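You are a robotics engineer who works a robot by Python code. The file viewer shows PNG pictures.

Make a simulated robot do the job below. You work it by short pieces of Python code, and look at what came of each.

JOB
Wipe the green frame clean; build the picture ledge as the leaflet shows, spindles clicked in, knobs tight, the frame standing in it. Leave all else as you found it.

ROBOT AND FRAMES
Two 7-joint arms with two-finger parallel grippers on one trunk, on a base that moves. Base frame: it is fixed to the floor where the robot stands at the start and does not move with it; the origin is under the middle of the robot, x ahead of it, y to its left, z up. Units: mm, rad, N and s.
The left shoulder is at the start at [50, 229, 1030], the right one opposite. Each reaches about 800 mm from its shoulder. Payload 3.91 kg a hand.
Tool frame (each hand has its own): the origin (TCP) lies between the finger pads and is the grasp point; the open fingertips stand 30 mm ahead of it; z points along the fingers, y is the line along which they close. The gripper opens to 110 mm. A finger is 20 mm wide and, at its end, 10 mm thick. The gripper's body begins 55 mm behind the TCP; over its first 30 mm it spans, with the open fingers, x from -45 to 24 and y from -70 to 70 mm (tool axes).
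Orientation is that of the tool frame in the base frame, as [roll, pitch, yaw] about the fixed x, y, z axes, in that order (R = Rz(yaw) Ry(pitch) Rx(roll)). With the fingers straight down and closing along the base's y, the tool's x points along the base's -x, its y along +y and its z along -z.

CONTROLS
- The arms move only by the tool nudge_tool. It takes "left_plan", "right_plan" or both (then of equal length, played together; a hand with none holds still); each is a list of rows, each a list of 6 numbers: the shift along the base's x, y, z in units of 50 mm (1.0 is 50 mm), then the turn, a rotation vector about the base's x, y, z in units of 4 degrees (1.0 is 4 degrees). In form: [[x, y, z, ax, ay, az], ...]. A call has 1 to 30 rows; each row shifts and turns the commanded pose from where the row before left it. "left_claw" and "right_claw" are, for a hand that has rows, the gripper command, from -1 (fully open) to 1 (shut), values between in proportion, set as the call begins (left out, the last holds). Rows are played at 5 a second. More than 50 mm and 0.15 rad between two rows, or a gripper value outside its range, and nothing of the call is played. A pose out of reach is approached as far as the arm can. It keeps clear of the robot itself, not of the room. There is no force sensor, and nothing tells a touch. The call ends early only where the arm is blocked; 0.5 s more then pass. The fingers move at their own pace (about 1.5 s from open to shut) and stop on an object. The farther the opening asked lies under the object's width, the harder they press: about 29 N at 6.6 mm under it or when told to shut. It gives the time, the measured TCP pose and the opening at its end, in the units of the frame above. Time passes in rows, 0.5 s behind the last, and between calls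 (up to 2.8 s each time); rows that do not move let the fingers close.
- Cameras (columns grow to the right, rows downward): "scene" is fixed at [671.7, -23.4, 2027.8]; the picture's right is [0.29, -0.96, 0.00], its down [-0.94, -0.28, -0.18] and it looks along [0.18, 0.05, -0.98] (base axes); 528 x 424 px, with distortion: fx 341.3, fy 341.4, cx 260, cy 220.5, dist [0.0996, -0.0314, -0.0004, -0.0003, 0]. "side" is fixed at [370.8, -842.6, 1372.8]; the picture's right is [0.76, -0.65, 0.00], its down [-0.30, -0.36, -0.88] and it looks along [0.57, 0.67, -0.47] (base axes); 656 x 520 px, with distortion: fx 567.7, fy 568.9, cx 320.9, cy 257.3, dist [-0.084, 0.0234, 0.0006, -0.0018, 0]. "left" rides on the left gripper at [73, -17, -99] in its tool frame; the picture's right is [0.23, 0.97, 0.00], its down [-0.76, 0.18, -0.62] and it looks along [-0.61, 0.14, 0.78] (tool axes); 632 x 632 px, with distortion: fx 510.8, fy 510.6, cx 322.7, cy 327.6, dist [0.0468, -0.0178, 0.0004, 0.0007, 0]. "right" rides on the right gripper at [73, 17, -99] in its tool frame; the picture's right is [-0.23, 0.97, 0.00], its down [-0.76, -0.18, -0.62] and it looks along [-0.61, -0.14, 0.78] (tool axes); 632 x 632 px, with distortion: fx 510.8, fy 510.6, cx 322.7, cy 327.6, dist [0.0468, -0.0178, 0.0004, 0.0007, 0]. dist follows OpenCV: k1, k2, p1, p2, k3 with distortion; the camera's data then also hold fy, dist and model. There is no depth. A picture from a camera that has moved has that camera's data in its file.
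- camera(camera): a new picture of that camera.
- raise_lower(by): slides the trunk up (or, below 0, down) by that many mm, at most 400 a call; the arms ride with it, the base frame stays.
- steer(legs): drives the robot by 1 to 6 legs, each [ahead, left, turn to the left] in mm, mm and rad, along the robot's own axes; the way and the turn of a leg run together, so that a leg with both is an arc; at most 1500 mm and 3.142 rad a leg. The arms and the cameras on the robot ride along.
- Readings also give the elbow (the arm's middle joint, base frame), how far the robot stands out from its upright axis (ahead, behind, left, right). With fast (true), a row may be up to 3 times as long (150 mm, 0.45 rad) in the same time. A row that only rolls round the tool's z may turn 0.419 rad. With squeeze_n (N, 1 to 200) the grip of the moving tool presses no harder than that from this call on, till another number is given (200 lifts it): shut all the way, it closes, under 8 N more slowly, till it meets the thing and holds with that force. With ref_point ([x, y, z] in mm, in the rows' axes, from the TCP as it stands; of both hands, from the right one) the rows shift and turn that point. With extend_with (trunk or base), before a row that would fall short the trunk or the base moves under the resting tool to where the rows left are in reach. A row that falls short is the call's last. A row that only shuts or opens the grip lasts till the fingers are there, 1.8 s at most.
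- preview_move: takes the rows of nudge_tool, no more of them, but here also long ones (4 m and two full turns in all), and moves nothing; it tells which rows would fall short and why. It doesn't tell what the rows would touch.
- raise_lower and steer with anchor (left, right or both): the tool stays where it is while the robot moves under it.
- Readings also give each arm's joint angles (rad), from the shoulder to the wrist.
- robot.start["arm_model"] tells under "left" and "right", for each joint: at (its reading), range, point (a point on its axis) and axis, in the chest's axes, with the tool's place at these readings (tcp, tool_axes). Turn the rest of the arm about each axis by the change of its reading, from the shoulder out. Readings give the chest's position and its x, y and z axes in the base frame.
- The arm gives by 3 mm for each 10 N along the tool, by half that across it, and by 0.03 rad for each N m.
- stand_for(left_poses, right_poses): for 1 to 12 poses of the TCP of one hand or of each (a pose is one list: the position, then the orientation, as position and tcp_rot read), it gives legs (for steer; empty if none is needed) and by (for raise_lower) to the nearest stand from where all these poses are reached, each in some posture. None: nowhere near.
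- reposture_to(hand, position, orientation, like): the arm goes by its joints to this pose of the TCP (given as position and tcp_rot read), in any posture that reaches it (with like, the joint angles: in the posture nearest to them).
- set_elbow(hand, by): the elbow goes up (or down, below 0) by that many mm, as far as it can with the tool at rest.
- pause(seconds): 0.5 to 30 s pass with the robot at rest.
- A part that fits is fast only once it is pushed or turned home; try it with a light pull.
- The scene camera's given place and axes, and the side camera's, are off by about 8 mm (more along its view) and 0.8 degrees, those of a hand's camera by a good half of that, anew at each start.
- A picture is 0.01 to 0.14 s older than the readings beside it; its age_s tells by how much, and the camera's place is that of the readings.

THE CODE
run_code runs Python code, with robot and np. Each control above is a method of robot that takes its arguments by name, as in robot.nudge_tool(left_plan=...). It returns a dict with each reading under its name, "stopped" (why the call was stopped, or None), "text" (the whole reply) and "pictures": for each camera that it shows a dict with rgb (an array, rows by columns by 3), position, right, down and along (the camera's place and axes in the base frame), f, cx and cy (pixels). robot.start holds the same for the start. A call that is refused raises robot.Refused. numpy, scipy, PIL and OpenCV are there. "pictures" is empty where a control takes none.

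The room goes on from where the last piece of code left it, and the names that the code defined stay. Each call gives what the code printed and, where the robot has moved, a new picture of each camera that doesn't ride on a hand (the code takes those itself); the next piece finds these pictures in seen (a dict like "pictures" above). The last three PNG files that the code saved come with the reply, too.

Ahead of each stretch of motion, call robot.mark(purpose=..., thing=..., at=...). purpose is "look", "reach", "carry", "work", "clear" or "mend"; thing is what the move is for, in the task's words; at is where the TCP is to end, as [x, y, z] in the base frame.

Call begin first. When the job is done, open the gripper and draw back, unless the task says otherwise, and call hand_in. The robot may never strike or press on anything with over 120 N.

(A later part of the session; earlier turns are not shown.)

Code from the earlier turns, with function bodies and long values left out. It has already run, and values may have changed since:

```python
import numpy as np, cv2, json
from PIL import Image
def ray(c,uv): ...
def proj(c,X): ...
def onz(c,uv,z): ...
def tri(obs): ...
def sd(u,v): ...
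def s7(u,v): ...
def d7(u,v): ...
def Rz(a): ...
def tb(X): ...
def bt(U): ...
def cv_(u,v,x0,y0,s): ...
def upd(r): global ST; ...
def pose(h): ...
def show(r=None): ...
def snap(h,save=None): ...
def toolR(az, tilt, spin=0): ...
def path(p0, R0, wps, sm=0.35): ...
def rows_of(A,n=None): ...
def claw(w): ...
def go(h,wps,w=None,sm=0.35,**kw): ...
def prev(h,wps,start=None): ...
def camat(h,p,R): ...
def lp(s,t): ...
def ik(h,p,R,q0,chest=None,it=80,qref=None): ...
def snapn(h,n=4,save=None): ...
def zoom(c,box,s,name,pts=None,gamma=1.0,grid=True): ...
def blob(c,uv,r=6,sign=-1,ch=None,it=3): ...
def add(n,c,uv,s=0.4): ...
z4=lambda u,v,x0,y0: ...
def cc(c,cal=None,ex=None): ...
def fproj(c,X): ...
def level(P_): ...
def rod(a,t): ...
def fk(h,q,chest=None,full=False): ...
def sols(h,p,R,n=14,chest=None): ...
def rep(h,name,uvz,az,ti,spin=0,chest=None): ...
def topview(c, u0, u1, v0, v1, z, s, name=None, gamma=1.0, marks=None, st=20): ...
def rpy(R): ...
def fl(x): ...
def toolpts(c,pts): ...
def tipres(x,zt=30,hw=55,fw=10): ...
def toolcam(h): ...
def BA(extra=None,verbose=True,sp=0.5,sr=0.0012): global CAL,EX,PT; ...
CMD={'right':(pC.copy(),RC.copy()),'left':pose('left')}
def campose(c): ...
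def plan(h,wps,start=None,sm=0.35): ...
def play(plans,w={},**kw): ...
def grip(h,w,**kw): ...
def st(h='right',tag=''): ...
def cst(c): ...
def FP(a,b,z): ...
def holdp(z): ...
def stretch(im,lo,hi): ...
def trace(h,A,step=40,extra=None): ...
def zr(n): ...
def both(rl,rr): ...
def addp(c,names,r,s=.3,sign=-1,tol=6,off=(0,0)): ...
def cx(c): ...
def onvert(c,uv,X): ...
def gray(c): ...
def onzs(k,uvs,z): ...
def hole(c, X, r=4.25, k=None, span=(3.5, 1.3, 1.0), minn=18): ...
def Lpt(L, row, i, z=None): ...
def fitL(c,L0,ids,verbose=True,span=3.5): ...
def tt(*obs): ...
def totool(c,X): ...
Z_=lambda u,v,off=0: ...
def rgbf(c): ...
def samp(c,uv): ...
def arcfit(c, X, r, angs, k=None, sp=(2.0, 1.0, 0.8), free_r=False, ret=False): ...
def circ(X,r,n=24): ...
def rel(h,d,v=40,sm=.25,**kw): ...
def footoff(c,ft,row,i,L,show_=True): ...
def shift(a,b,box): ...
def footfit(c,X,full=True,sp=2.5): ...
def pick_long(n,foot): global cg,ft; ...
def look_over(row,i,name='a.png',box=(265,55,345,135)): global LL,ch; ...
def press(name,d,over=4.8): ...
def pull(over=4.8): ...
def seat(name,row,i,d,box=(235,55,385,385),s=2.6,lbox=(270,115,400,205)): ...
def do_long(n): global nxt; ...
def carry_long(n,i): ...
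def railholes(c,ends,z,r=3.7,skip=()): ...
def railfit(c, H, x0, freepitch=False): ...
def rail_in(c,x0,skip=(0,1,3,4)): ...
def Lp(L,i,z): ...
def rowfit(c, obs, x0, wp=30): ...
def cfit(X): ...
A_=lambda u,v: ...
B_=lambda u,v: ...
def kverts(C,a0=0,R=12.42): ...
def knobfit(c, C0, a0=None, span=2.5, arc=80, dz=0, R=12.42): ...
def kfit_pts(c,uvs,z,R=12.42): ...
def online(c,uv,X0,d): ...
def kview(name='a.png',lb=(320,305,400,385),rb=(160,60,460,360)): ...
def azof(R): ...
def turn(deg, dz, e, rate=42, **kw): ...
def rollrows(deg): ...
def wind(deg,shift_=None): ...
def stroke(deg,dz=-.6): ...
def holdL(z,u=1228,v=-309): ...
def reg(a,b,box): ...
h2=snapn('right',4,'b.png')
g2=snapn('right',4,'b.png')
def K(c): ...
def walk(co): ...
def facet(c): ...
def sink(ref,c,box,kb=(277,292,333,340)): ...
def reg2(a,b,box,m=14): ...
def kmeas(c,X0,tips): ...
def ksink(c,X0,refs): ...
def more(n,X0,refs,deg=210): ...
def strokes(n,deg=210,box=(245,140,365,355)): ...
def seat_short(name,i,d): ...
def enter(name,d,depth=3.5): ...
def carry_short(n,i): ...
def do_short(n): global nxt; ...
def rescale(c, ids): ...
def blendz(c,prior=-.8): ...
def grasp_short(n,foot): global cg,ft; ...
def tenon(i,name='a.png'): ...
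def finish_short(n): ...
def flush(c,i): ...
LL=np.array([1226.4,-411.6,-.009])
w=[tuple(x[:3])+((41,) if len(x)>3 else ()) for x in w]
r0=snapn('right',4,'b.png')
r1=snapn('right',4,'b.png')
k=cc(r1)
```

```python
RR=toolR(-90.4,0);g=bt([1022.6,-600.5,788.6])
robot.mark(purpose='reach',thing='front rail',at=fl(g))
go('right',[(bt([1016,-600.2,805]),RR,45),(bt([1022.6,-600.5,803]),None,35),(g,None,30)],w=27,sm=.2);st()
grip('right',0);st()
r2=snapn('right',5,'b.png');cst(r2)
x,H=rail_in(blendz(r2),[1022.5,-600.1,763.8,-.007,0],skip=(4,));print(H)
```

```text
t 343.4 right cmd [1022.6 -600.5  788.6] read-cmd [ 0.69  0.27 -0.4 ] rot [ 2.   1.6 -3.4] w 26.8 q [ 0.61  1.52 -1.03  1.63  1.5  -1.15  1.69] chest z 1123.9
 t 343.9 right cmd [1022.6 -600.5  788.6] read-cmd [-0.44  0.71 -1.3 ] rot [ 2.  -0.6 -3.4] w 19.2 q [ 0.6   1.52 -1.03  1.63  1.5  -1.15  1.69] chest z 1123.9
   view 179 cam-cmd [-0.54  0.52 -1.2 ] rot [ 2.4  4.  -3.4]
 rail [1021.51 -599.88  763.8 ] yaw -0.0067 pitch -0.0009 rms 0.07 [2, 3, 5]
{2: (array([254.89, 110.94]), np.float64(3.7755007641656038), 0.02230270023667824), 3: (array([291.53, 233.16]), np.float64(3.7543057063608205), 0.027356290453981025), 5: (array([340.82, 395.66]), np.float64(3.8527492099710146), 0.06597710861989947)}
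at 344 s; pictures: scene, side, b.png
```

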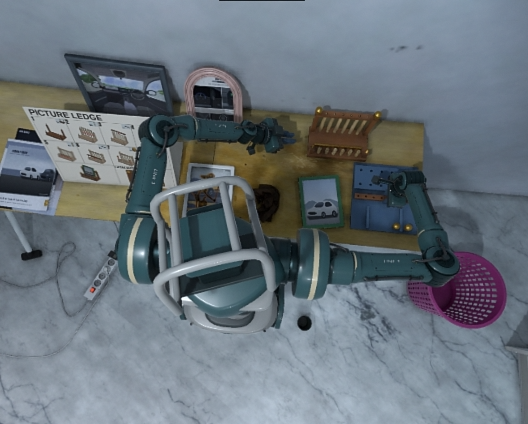

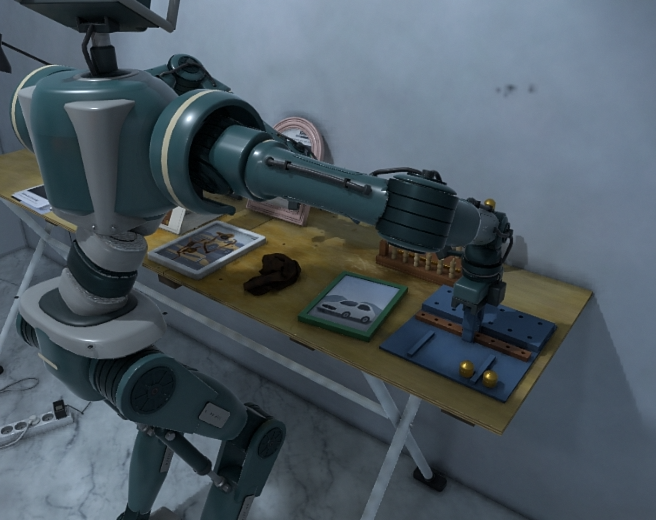

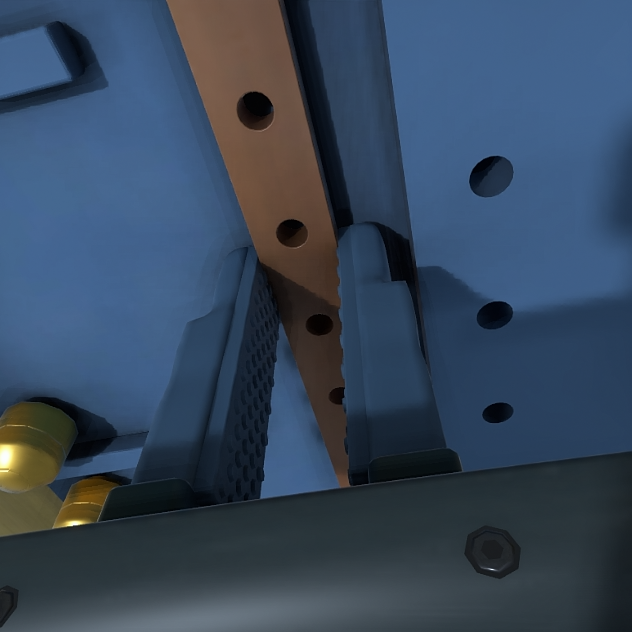

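```python
er=totool(blendz(r2),bt(x[:3]));print(er)
RR=toolR(-90.5,0);p=tb(CMD['right'][0]);t=bt([1147,-411.8,864])
robot.mark(purpose='carry',thing='front rail',at=fl(bt([1182,-411.8,838])))
go('right',[(bt([p[0]-1,p[1],812]),None,60),(bt([1050,-555,850]),None,150),(bt([1125,-418,864]),RR,170),(t,None,70)],sm=.35);st()
r3=snapn('right',5,'b.png');cst(r3);l3=snapn('left',4,'c.png')
r3b=blendz(r3);pp,RR_=campose(r3b);x0=np.r_[tb(pp+RR_@er),-.009,0]
x3,H=rail_in(r3b,x0,skip=(4,))
tips=np.array([Lpt(LL,-1,i,825.6 if i in(-1,6) else 813.3) for i in range(-1,7)])
zoom(r3,(330,0,530,500),2.4,'a.png',pts=fproj(cc(r3b),tips),gamma=.7)
```

```text
[ 0.04 -0.46 23.7 ]
 t 347.0 right cmd [1147.  -411.8  864. ] read-cmd [ 0.54 -0.14 -1.  ] rot [ 1.   1.6 -0.7] w 19.2 q [ 0.99  0.99 -1.    1.65  1.28 -1.66  2.13] chest z 1124.1
   view 180 cam-cmd [ 0.81  1.18 -1.33] rot [4.  3.4 0.1]
 rail [1147.29 -410.35  839.38] yaw -0.0052 pitch 0.0010 rms 0.11 [2, 3, 5]
at 347 s; pictures: scene, side, b.png, c.png, a.png
```

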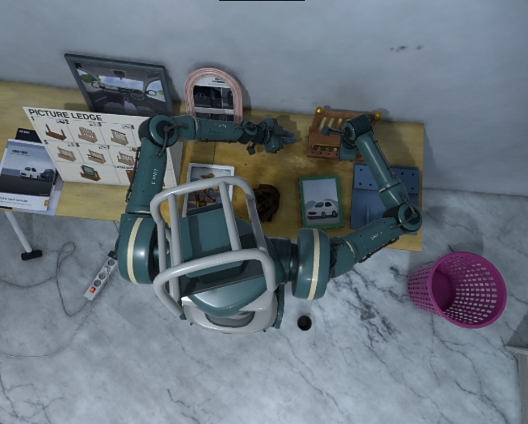

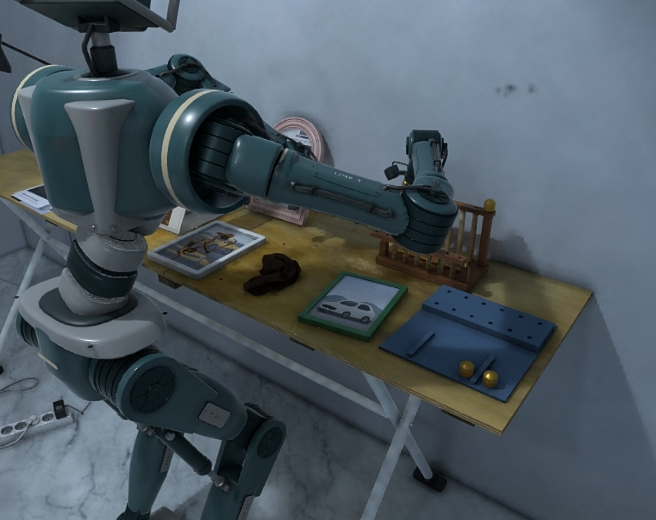

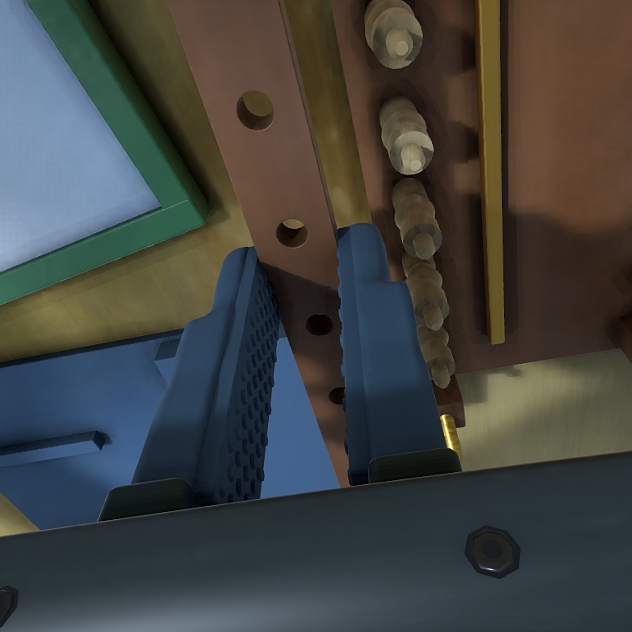

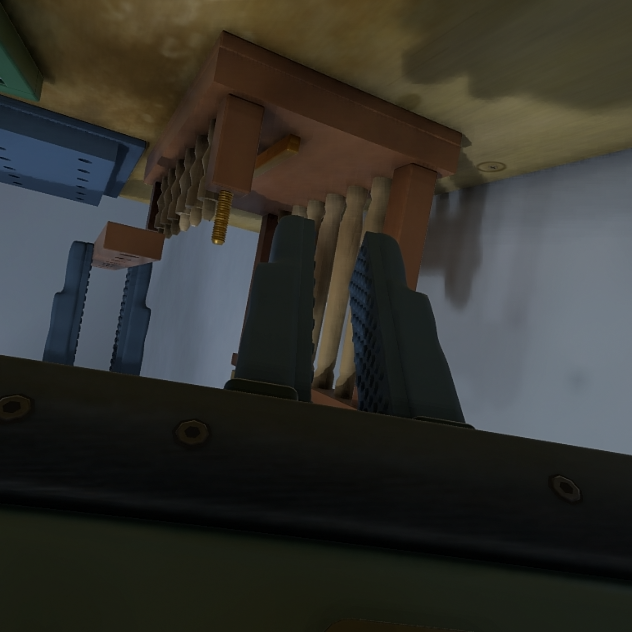

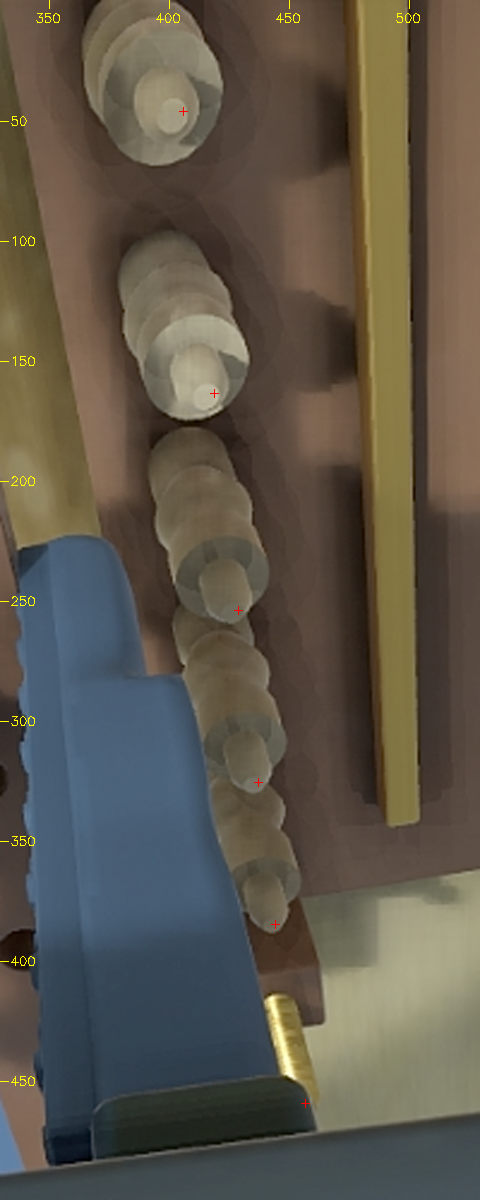

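```python
k=cc(r3b);obs=[]
for i,uv in ((1,(401.3,48)),(2,(415.3,164.5)),(3,(425.8,254)),(4,(434.5,325.5)),(5,(441.8,384.3))):
    f=arcfit(r3b,onz(k,uv,813.3),1.6,np.linspace(-180,170,36) if i<3 else np.linspace(100,260,20),free_r=i<3,sp=(.4,.5,.4));u_=fproj(k,f[0])[0];print(i,tb(f[0]),round(f[1],2),round(f[2],3),u_);obs.append((i,9.5,u_))
xr,res=rowfit(r3b,obs,np.array([1181,-411,803.8,-.009,0]),300);print(xr[:3],'yaw %.4f pitch %.4f'%(xr[3],xr[4]),res.round(2).tolist())
print('rail',x3[:3],'yaw %.4f pitch %.4f'%(x3[3],x3[4]))
Image.fromarray(np.hstack([zoom(r3,(o[2][0]-22,o[2][1]-32,o[2][0]+22,o[2][1]+16),8,None,pts=fproj(k,circ(onz(k,o[2],813.3),1.6,8)),gamma=.7)[:370] for o in obs])).save('a.png')
zoom(l3,(80,170,250,290),7,'b.png',gamma=.6)
```

```text
1 [1180.66 -368.46  813.3 ] 1.5 0.025 [401.33  47.87]
2 [1180.55 -397.08  813.3 ] 1.47 0.037 [415.31 164.84]
3 [1180.47 -425.69  813.3 ] 1.6 0.11 [426.43 254.79]
4 [1180.39 -454.15  813.3 ] 1.6 0.04 [435.51 326.27]
5 [1180.29 -482.64  813.3 ] 1.6 0.028 [443.08 385.  ]
[1180.52 -411.35  803.77] yaw -0.0032 pitch 0.0002 [[-0.01, 0.12], [0.03, -0.13], [-0.01, -0.2], [-0.02, 0.05], [0.01, 0.17]]
rail [1147.29 -410.35  839.38] yaw -0.0052 pitch 0.0010
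at 347 s; pictures: a.png, b.png
```

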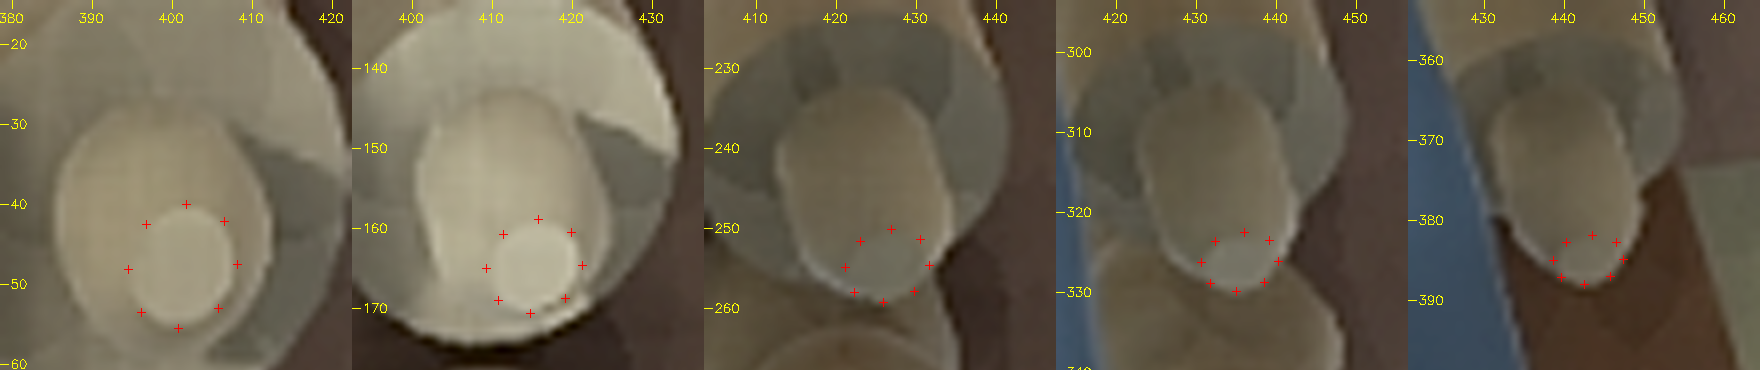

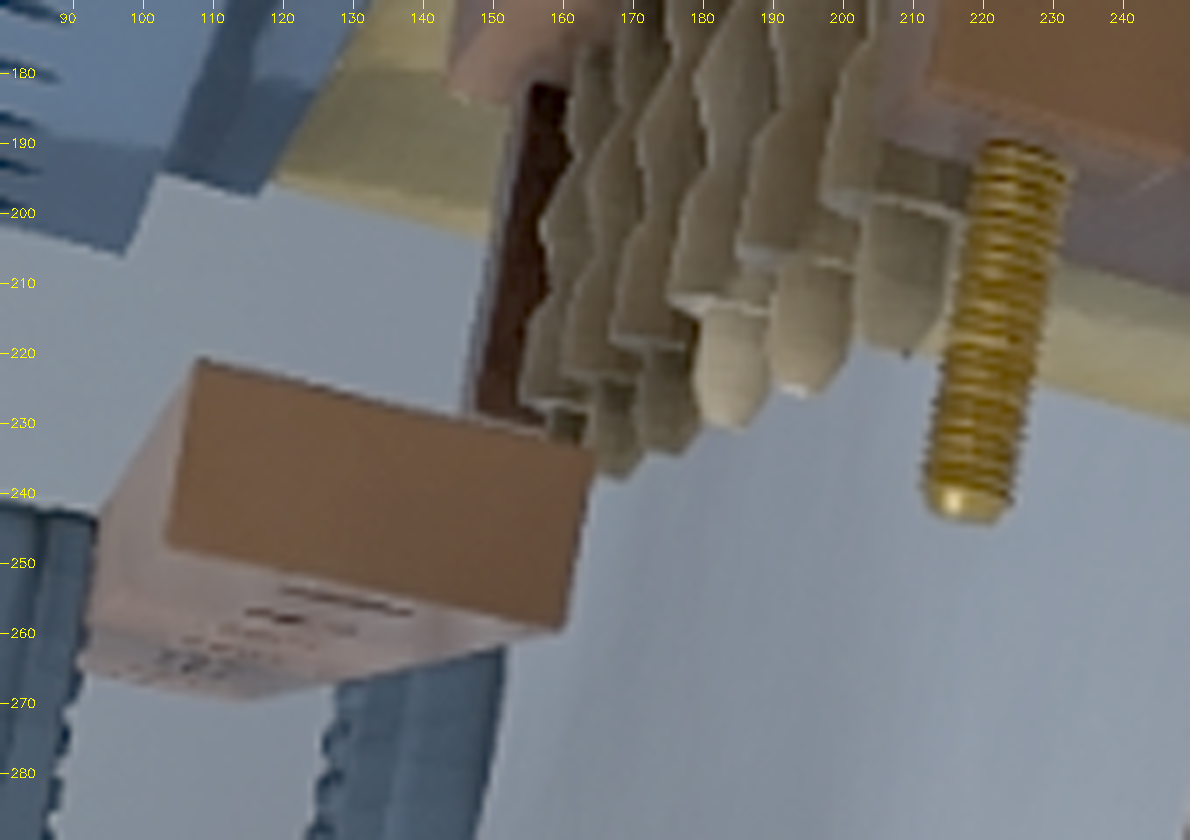

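```python
kl=cc(l3);print('stud tip',tb(onvert(l3 if False else kl,(217.5,242.5),Lpt(LL,-1,-1))),'rail bottom corner',tb(onvert(kl,(163.7,234),bt([1157,-299,0]))))
p=CMD['right'][0];RR=Rz(.002)@CMD['right'][1]
go('right',[(p+bt([20,-.7,1.5]),RR,40),(p+bt([33.2,-1.0,1.5]),None,30),(p+bt([33.2,-1.0,-1.2]),None,10)],sm=.25);st()
r4=snapn('right',5,'b.png');cst(r4);l4=snapn('left',4)
r4b=blendz(r4);pp,RR_=campose(r4b)
x4,H=rail_in(r4b,np.r_[tb(pp+RR_@er),-.004,0],skip=(4,))
zoom(l4,(140,170,270,290),8,'c.png',gamma=.6)
```

```text
stud tip [1180.43 -311.64  826.59] rail bottom corner [1157.51 -298.93  829.72]
 t 348.9 right cmd [1180.2 -412.8  862.8] read-cmd [ 0.51 -0.21 -0.7 ] rot [ 1.   0.4 -2.7] w 19.2 q [ 1.04  0.9  -1.01  1.49  1.24 -1.67  2.06] chest z 1124.1
   view 182 cam-cmd [-0.4  -0.26 -1.25] rot [ 3.5  5.6 -2.9]
 rail [1179.2  -412.78  838.33] yaw -0.0078 pitch 0.0027 rms 0.06 [2, 3, 5]
at 349 s; pictures: scene, side, b.png, c.png
```

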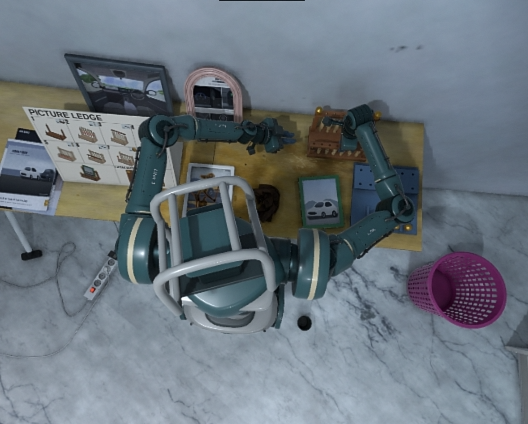

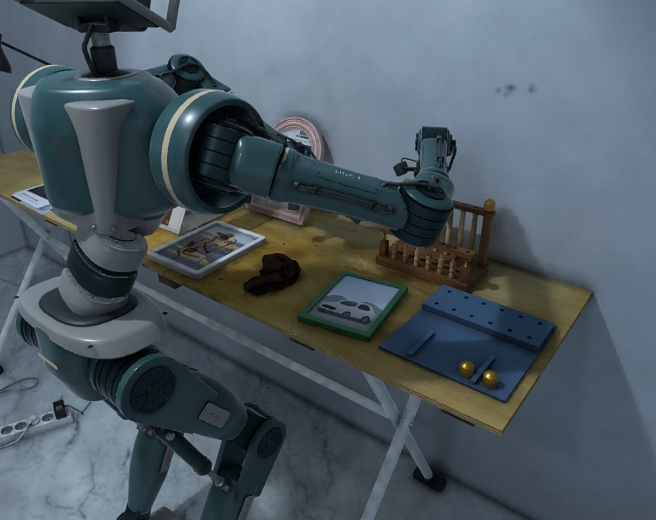

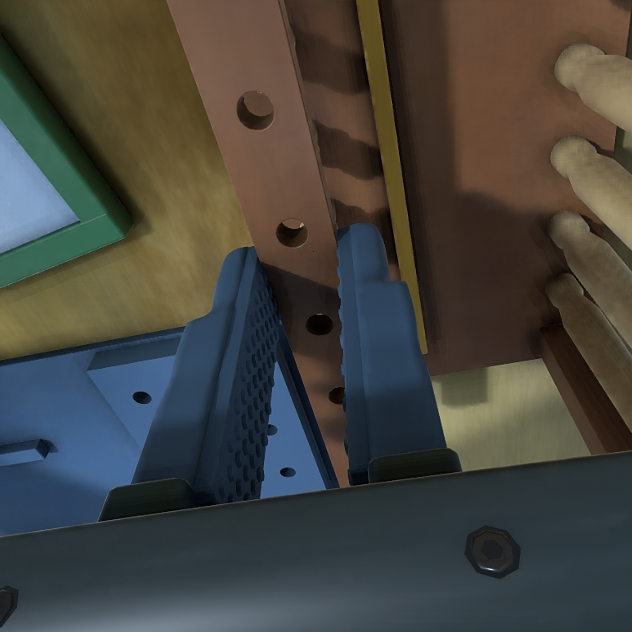

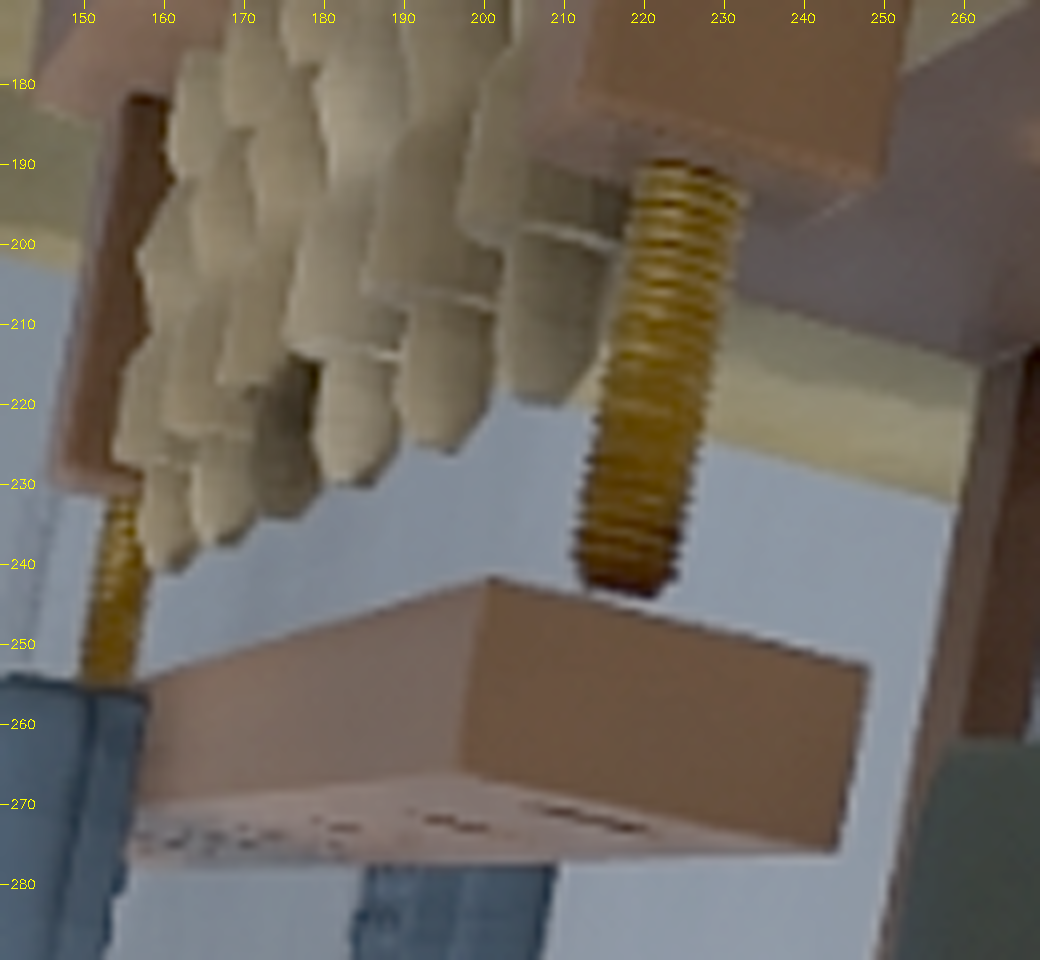

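```python
kl=cc(l4)
def onv(k,uv,v):
    o,d=ray(k,uv);o=tb(o);d=tb(d);return o+d*(v-o[1])/d[1]
print('stud',onv(kl,(217.3,242.5),-311.5),'hole',onv(kl,(213,271.7),-311.5),'end corners',onv(kl,(200.6,241.6),-299.5),onv(kl,(248,252.7),-299.5))
a=zoom(r3,(470,300,530,360),8,None,gamma=.6);b=zoom(r4,(395,310,455,370),8,None,gamma=.6);Image.fromarray(np.hstack([a,b])).save('a.png')
def edge_pts(c,rows,x0,x1):
    g=c['rgb'].astype(float);y=(g[...,0]+g[...,1])/2-g[...,2]*1.3;out=[]
    for r in rows:
        p=y[r-1:r+2,x0(r):x1(r)].mean(0);d=np.diff(p);i=int(np.argmin(d));w=np.clip(-d[max(i-2,0):i+3],0,None);out.append((x0(r)+.5+(w@np.arange(max(i-2,0),max(i-2,0)+len(w)))/w.sum(),r))
    return out
e3=edge_pts(r3,range(20,330,40),lambda r:490,lambda r:512);e4=edge_pts(r4,range(20,330,40),lambda r:int(372+r*.135),lambda r:int(392+r*.135))
for c,e in ((r3b,e3),(r4b,e4)):
    X=tb(onzs(cc(c),e,774.8));pf=np.polyfit(X[:,1]+411.5,X[:,0],1);print('strip u at centre %.2f yaw %.4f'%(pf[1],-pf[0]),(X[:,0]-np.polyval(pf,X[:,1]+411.5)).round(2))
print('frame corner',tb(onz(cc(r3b),(191,199.5),762.5)),tb(onz(cc(r4b),(108,213),762.5)))
```

```text
stud [1180.31 -311.5   826.75] hole [1180.68 -311.5   838.82] end corners [1171.19 -299.5   829.35] [1190.19 -299.5   829.3 ]
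strip u at centre 1212.42 yaw -0.0044 [ 0.03 -0.06  0.01 -0.01  0.08 -0.03 -0.02  0.01]
strip u at centre 1210.37 yaw -0.0047 [ 0.02  0.02 -0.02  0.02 -0.06 -0.01 -0.05  0.07]
frame corner [1098.53 -411.18  762.5 ] [1096.81 -411.18  762.5 ]
at 349 s; pictures: a.png
```

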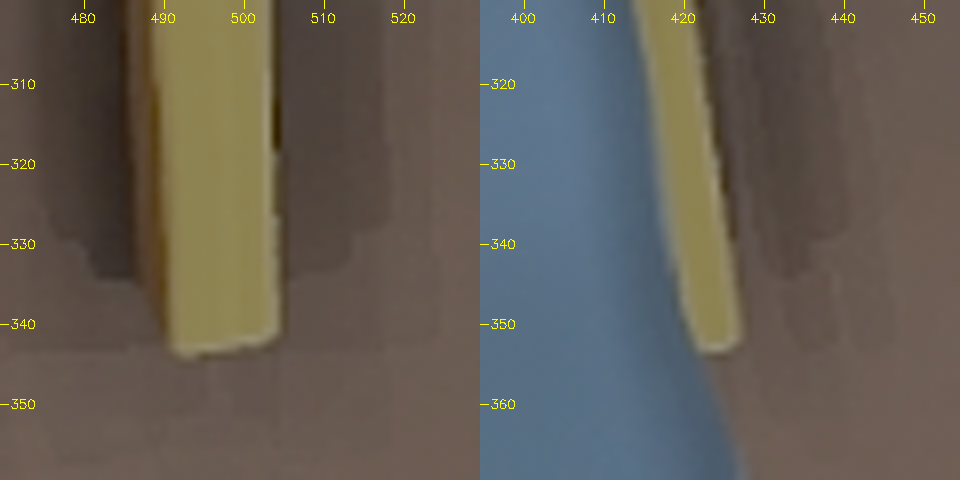

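```python
e3=tb(onz(cc(r3b),(504.2,341.8),774.8));e4=tb(onz(cc(r4b),(427,352.8),774.8));print(e3,e4,e4-e3)
dv=(-411.35+(e4-e3)[1]/2)-x4[1];print('dv',dv);assert abs(dv)<2.2
p=CMD['right'][0];RR=Rz(.002)@CMD['right'][1]
robot.mark(purpose='carry',thing='front rail',at=fl(p+bt([-.4,dv,-24])))
go('right',[(p+bt([-.4,dv*.9,-.5]),RR,5),(p+bt([-.4,dv*.9,-8]),None,11)],sm=.2);st()
r5=snapn('right',4,'b.png');cst(r5);l5=snapn('left',4)
r5b=blendz(r5);pp,RR_=campose(r5b)
x5,H=rail_in(r5b,np.r_[tb(pp+RR_@er),-.004,0],skip=(4,));print({j:h[0].round(1) for j,h in H.items()})
zoom(l5,(140,170,270,290),8,'c.png',gamma=.6)
```

```text
[1212.26 -501.6   774.8 ] [1210.11 -501.82  774.8 ] [-2.15 -0.22  0.  ]
dv 1.3192833320056252
 t 350.4 right cmd [1179.8  -411.61  854.8 ] read-cmd [ 0.32  0.16 -0.1 ] rot [ 2.   1.6 -6.7] w 19.2 q [ 1.03  0.9  -1.01  1.48  1.23 -1.66  2.06] chest z 1124.1
   view 184 cam-cmd [ 0.08 -1.63 -0.49] rot [ 3.3  2.7 -5.7]
 rail [1179.34 -413.    830.72] yaw -0.0084 pitch 0.0017 rms 0.06 [2, 3, 5]
{2: array([254.8, 110.5]), 3: array([291.4, 232.9]), 5: array([340.4, 395.4])}
at 350 s; pictures: scene, side, b.png, c.png
```

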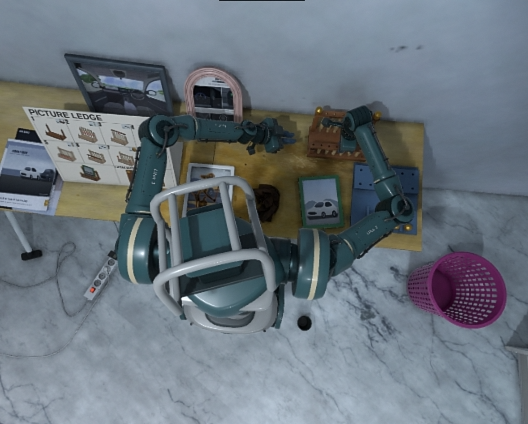

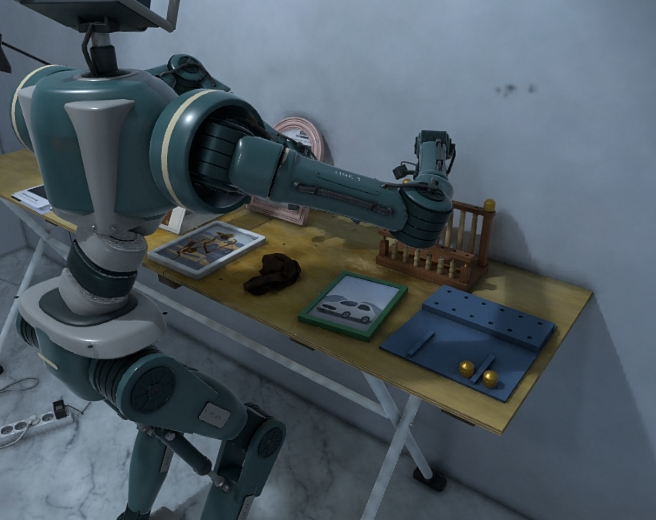

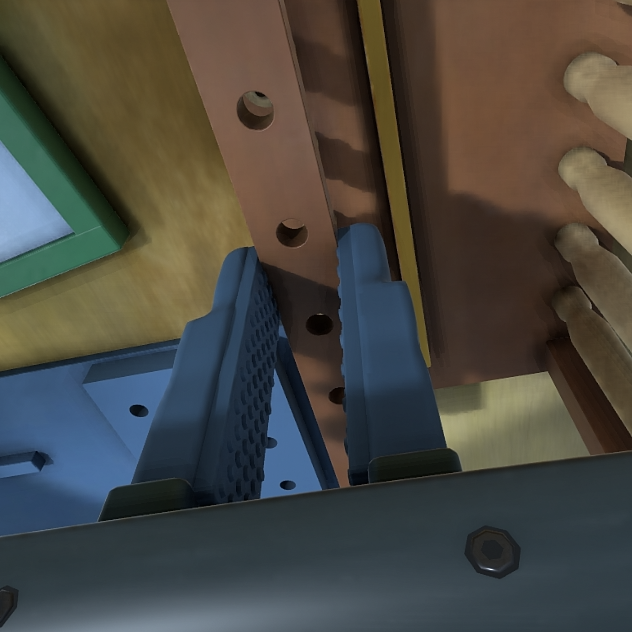

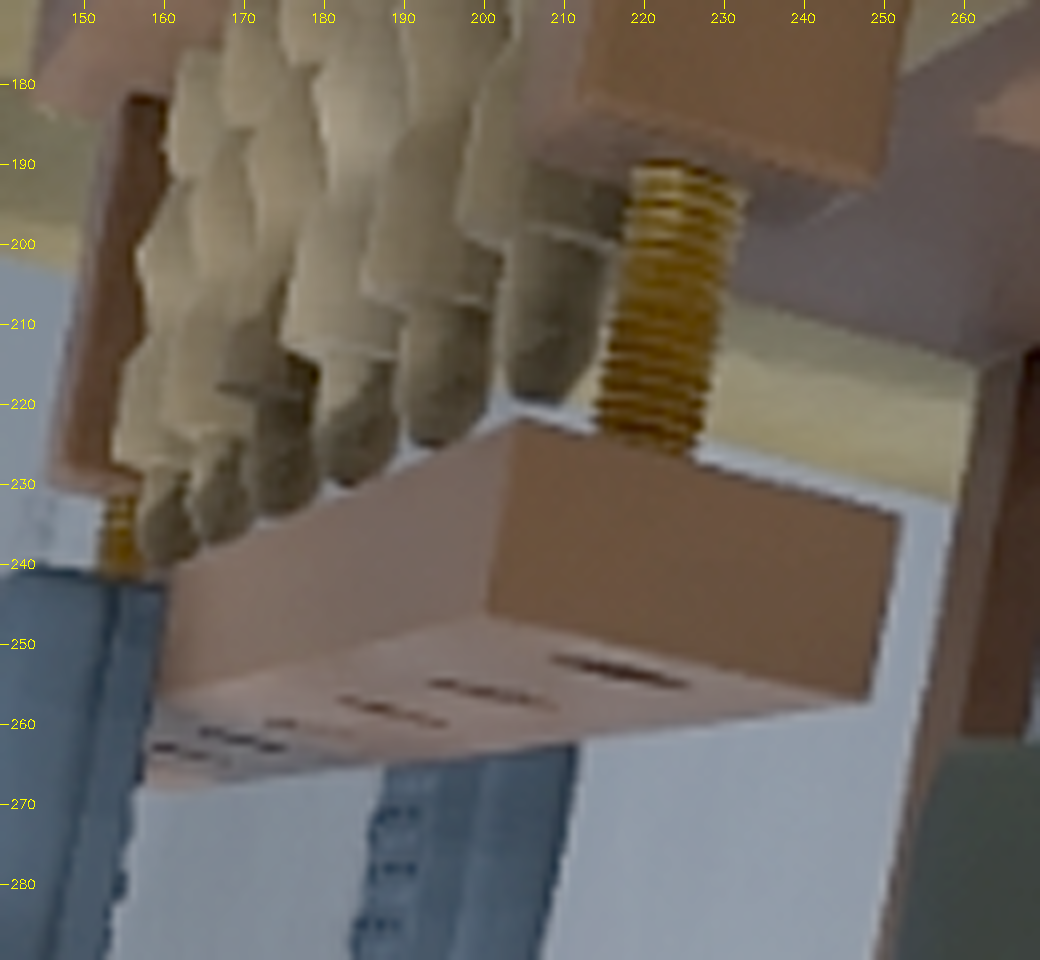

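```python
p=CMD['right'][0]
robot.mark(purpose='work',thing='front rail (press home)',at=fl(p+[0,0,-20.5]))
go('right',[(p+[0,0,-20.5],None,15)],sm=.2);st()
r6=snapn('right',4,'b.png');cst(r6);l6=snapn('left',4)
pp,RR_=campose(r6)
x6,H=rail_in(r6,np.r_[tb(pp+RR_@er),-.004,0],skip=(4,))
zoom(l6,(140,160,270,280),8,'c.png',gamma=.6)
```

```text
t 352.3 right cmd [1179.8  -411.61  834.3 ] read-cmd [ 1.09 -2.04  3.7 ] rot [ 2.  -2.6 -5.7] w 19.2 q [ 1.    0.89 -1.02  1.47  1.22 -1.62  2.05] chest z 1123.4
   view 186 cam-cmd [-0.56 -0.26  4.  ] rot [ 2.9  0.8 -7.1]
 rail [1178.57 -411.76  814.53] yaw -0.0129 pitch -0.0026 rms 0.09 [2, 3, 5]
at 352 s; pictures: scene, side, b.png, c.png
```

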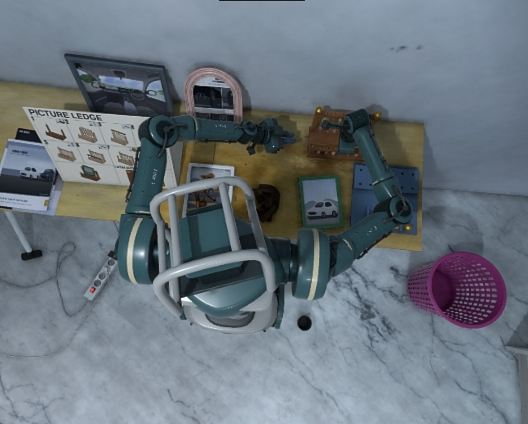

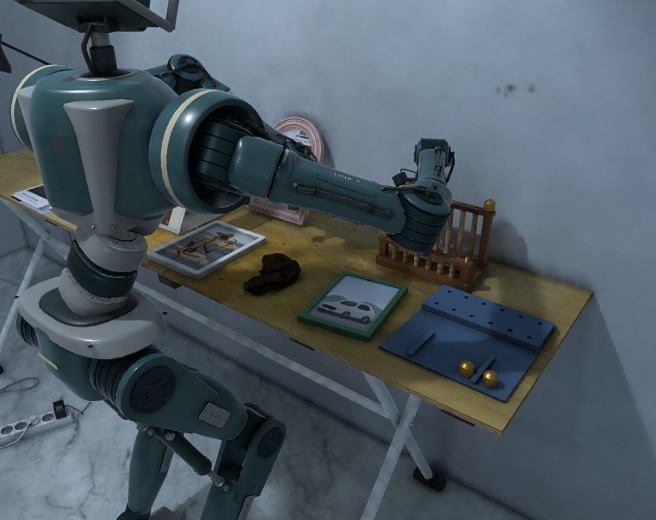

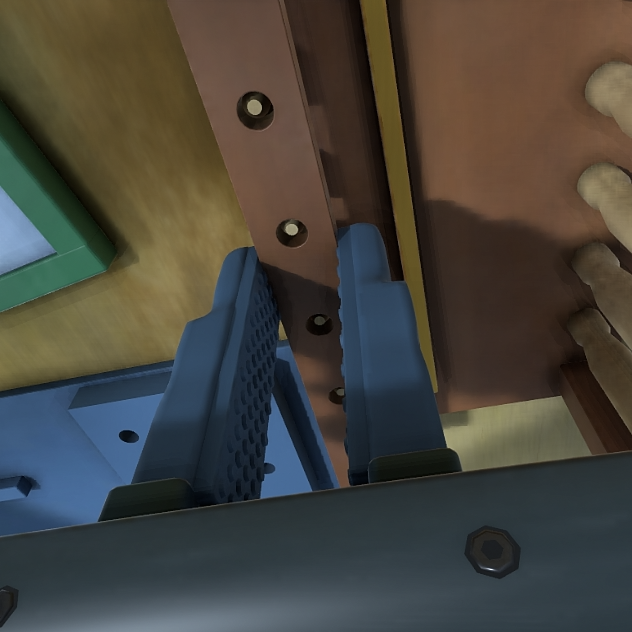

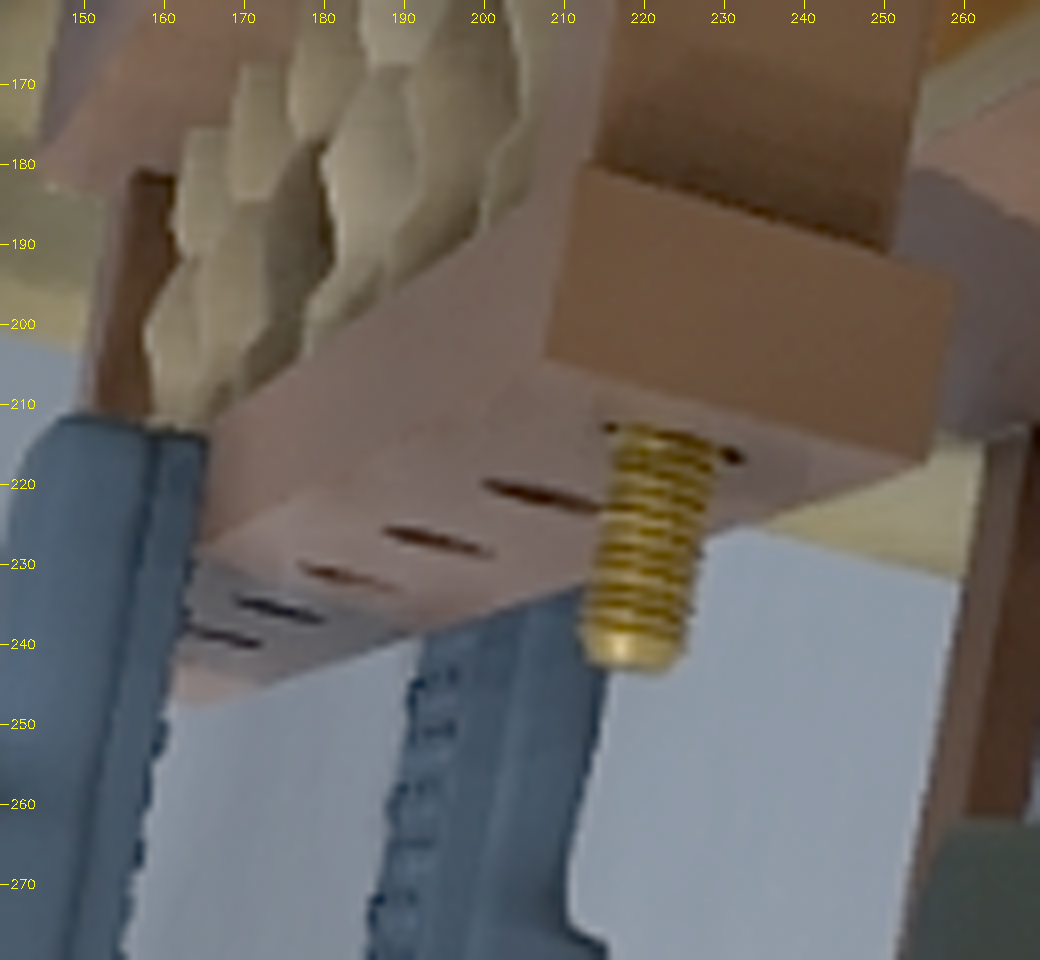

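```python
from scipy.spatial import cKDTree
def boxpts(x,y,z,st=4):
    g=[np.linspace(a,b,max(2,int(abs(b-a)/st)+1)) for a,b in (x,y,z)];P=np.array(np.meshgrid(*g,indexing='ij')).reshape(3,-1).T
    m=np.zeros(len(P),bool)
    for j in range(3): m|=(P[:,j]==g[j][0])|(P[:,j]==g[j][-1])
    return P[m]
def handpts(h,w):
    s=1 if h=='right' else -1;P={}
    P['finger']=np.vstack([boxpts((-10,10),(q*w/2,q*(w/2+10)),(7,31)) for q in(1,-1)]+[boxpts((-10,10),(q*w/2,q*(w/2+15)),(-55,7)) for q in(1,-1)])
    P['body']=boxpts((-24,24),(-58,58),(-110,-55));P['motor']=boxpts((-45,-24),(-25,25),(-110,-55))
    an=np.linspace(0,2*np.pi,48);P['wrist']=np.vstack([np.c_[42*np.cos(an),42*np.sin(an),0*an+z] for z in range(-230,-109,6)])
    P['cam']=boxpts((55,102),(s*17-25,s*17+25),(-130,-82))
    return P
def gap(pl,Rl,wl,pr,Rr,wr):
    A=handpts('left',wl);B=handpts('right',wr);best=(1e9,)
    for a,Pa in A.items():
        t=cKDTree(pl+Pa@Rl.T)
        for b,Pb in B.items():
            d=t.query(pr+Pb@Rr.T)[0].min()
            if d<best[0]: best=(round(d),a,b)
    return best
SF=bt([1181,-311.7,851])
for az,cu,cv,wl in ((-72,1228,-309,14),(-72,1248,-305,2),(-77,1248,-305,2)):
    Rl=toolR(az,53);pl=bt([cu,cv,767.8])-Rl@np.array([10,0,30.])
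    print(az,cu,cv,'wrist dist',np.linalg.norm(tb(pl-190*Rl[:,2])-[723,156,1123]).round(),[(a,)+gap(pl,Rl,wl,SF,toolR(a,0),31) for a in (120,90,60,30,0,-30,-60,-90)])
    rl=rows_of(plan('left',[(pl+[0,0,20],Rl,400,90),(pl,None,100)],sm=.05),4)
    print(robot.preview_move(left_plan=rl)['text'][:300])
```

```text
-72 1228 -309 wrist dist 586.0 [(120, 6, 'finger', 'finger'), (90, 13, 'finger', 'finger'), (60, 6, 'body', 'finger'), (30, 4, 'body', 'finger'), (0, 2, 'motor', 'finger'), (-30, 2, 'motor', 'finger'), (-60, 6, 'finger', 'finger'), (-90, 13, 'finger', 'finger')]
every row is in reach
-72 1248 -305 wrist dist 599.0 [(120, 14, 'motor', 'finger'), (90, 22, 'motor', 'finger'), (60, 18, 'body', 'finger'), (30, 5, 'body', 'finger'), (0, 4, 'body', 'finger'), (-30, 6, 'body', 'finger'), (-60, 14, 'motor', 'finger'), (-90, 19, 'wrist', 'cam')]
every row is in reach
-77 1248 -305 wrist dist 609.0 [(120, 17, 'motor', 'finger'), (90, 25, 'motor', 'finger'), (60, 25, 'body', 'finger'), (30, 11, 'body', 'finger'), (0, 10, 'body', 'finger'), (-30, 10, 'body', 'finger'), (-60, 17, 'motor', 'finger'), (-90, 21, 'wrist', 'cam')]
every row is in reach
at 352 s; pictures: scene, side
```

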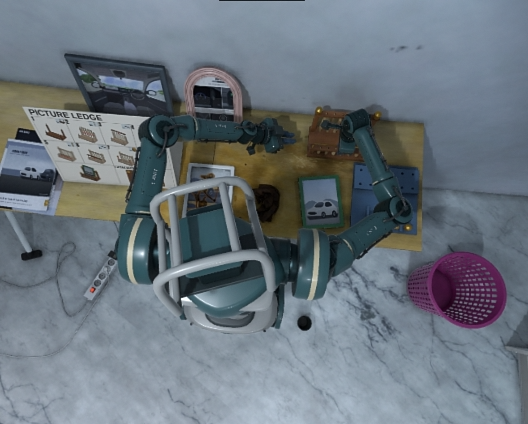

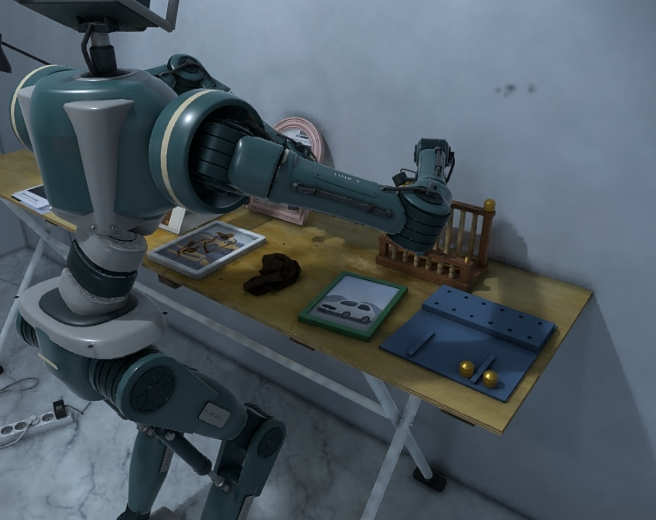

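```python
ims=[]
for c in (h2,g2,r0,r1,r2):
    for X in ([915,-639,758.8],[914,-681,758.8]):
        uv=fproj(cc(c),bt(X))[0]
        if 25<uv[0]<610 and 25<uv[1]<440:
            C,a,s_=knobfit(c,bt(X),span=4,R=11.8,arc=70);print(c['id'],tb(C),round(a%30,1),round(s_,1))
            ims.append(cv2.resize(zoom(c,(uv[0]-55,uv[1]-45,uv[0]+55,uv[1]+75),3,None,fproj(cc(c),kverts(C,a,11.8)),.7,False),(300,330)))
Image.fromarray(np.hstack(ims[:6])).save('a.png')
k=cc(g2);print('batten',tb(onzs(k,[(17,207),(66,207),(86,440),(118,435)],762)))
```

```text
120 [ 918.13 -639.46  758.8 ] 27.4 24.2
120 [ 916.96 -681.7   758.8 ] 3.8 31.7
121 [ 918.24 -639.11  758.8 ] 25.6 31.8
177 [ 918.93 -638.63  758.8 ] 28.7 29.4
178 [ 919.23 -638.13  758.8 ] 28.7 30.7
179 [ 919.52 -637.82  758.8 ] 27.4 30.7
batten [[ 901.77 -661.52  762.  ]
 [ 900.82 -650.26  762.  ]
 [ 986.16 -663.26  762.  ]
 [ 982.86 -652.26  762.  ]]
at 352 s; pictures: a.png
```

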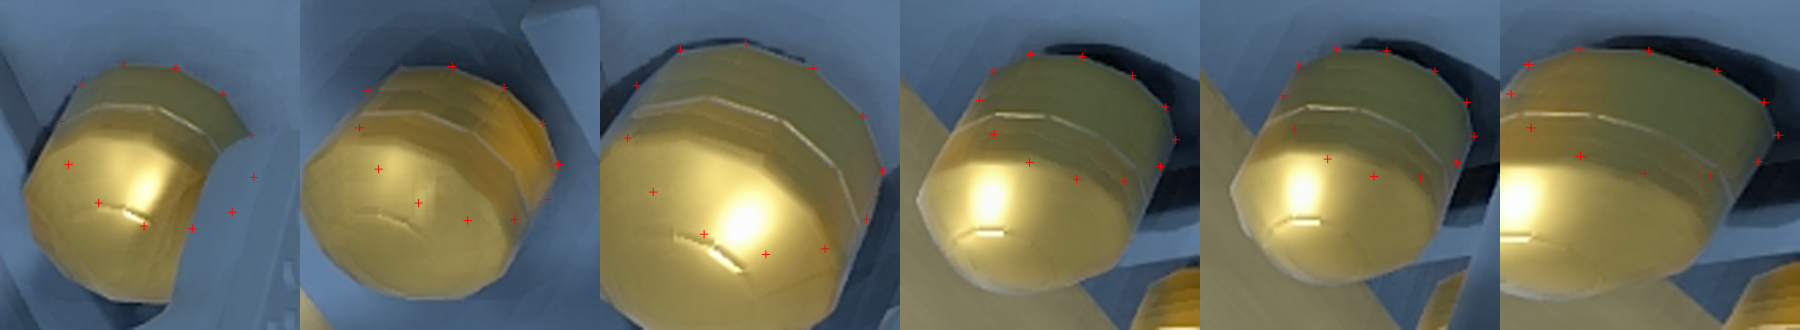

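```python
p=tb(CMD['right'][0])
w=[(bt([p[0],p[1],p[2]+3.5]),None,8),(bt([p[0],p[1],868]),None,90),(bt([1130,-450,880]),toolR(-58,0),150,41),(bt([935,-625,860]),toolR(82,0),200,41),(bt([917.5,-639,828]),toolR(102.5,0),90,41)]
A=plan('right',w,sm=.3);rows=rows_of(A);trace('right',A,80);print(len(rows))
pv=robot.preview_move(right_plan=rows_of(A,28))['text'];print(pv[:200]);assert 'every row' in pv
robot.mark(purpose='reach',thing='knob 3 (front left)',at=fl(bt([918,-639,796])))
play({'right':rows},{'right':32});st()
h3=blendz(snapn('right',4,'b.png'));cst(h3)
C,a,s_=knobfit(h3,bt([918,-639,758.8]),span=4,R=11.8);print(tb(C),a%30,s_)
C4,a4,s_=knobfit(h3,bt([916,-681.5,758.8]),span=4,R=11.8);print('k4',tb(C4),a4%30,s_)
uv=fproj(cc(h3),kverts(C,a,11.8));m=uv.mean(0)
zoom(h3,(m[0]-70,m[1]-60,m[0]+70,m[1]+90),5,'a.png',pts=uv,gamma=.8)
```

```text
[1180. -412.  834.] [ 1.    0.89 -1.02  1.46  1.21 -1.61  2.04] 0.0 elb [ 904. -530. 1019.] wr [1180. -412. 1024.] cam [1180. -317.  942.]
[1180. -412.  857.] [ 1.03  0.9  -1.01  1.49  1.23 -1.66  2.05] 0.0 elb [ 905. -532. 1026.] wr [1180. -412. 1047.] cam [1180. -317.  965.]
[1137. -444.  878.] [ 1.01  1.08 -1.    1.66  1.32 -1.66  1.58] 0.0 elb [ 864. -567. 1048.] wr [1137. -444. 1068.] cam [1094. -360.  986.]
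[1091. -485.  876.] [ 0.94  1.29 -1.    1.78  1.4  -1.56  0.96] 0.0 elb [ 811. -594. 1072.] wr [1091. -485. 1066.] cam [1009. -438.  984.]
[1045. -526.  871.] [ 0.86  1.49 -1.02  1.85  1.48 -1.43  0.3 ] 0.1 elb [ 760. -609. 1105.] wr [1045. -526. 1061.] cam [ 950. -531.  979.]
[1000. -567.  867.] [ 0.8   1.69 -1.08  1.89  1.56 -1.28 -0.4 ] 0.0 elb [ 715. -611. 1143.] wr [1000. -567. 1057.] cam [ 922. -622.  975.]
[ 954. -608.  862.] [ 0.77  1.85 -1.19  1.88  1.65 -1.14 -1.13] 0.0 elb [ 681. -604. 1177.] wr [ 954. -608. 1052.] cam [ 919. -696.  970.]
[ 919. -637.  832.] [ 0.75  1.9  -1.33  1.83  1.68 -0.98 -1.82] 0.0 elb [ 670. -600. 1186.] wr [ 919. -637. 1022.] cam [ 936. -731.  940.]
[ 917. -639.  828.] [ 0.75  1.89 -1.34  1.83  1.68 -0.97 -1.86] 0.0 elb [ 671. -601. 1185.] wr [ 917. -639. 1018.] cam [ 938. -732.  936.]
29
every row is in reach
 t 358.8 right cmd [ 917.5 -639.   828. ] read-cmd [-1.51 -0.44 -1.8 ] rot [-0.6  2.5  0. ] w 31.8 q [ 0.76  1.89 -1.36  1.83  1.67 -0.96 -1.86] chest z 1124.1
   view 188 cam-cmd [-0.73 -0.05 -1.58] rot [-2.  -0.5  1.4]
[ 920.22 -638.58  758.8 ] 28.043608058514984 29.650842666625977
k4 [ 919.31 -680.95  758.8 ] 5.764138270308502 32.242916107177734
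at 359 s; pictures: scene, side, b.png, a.png
```

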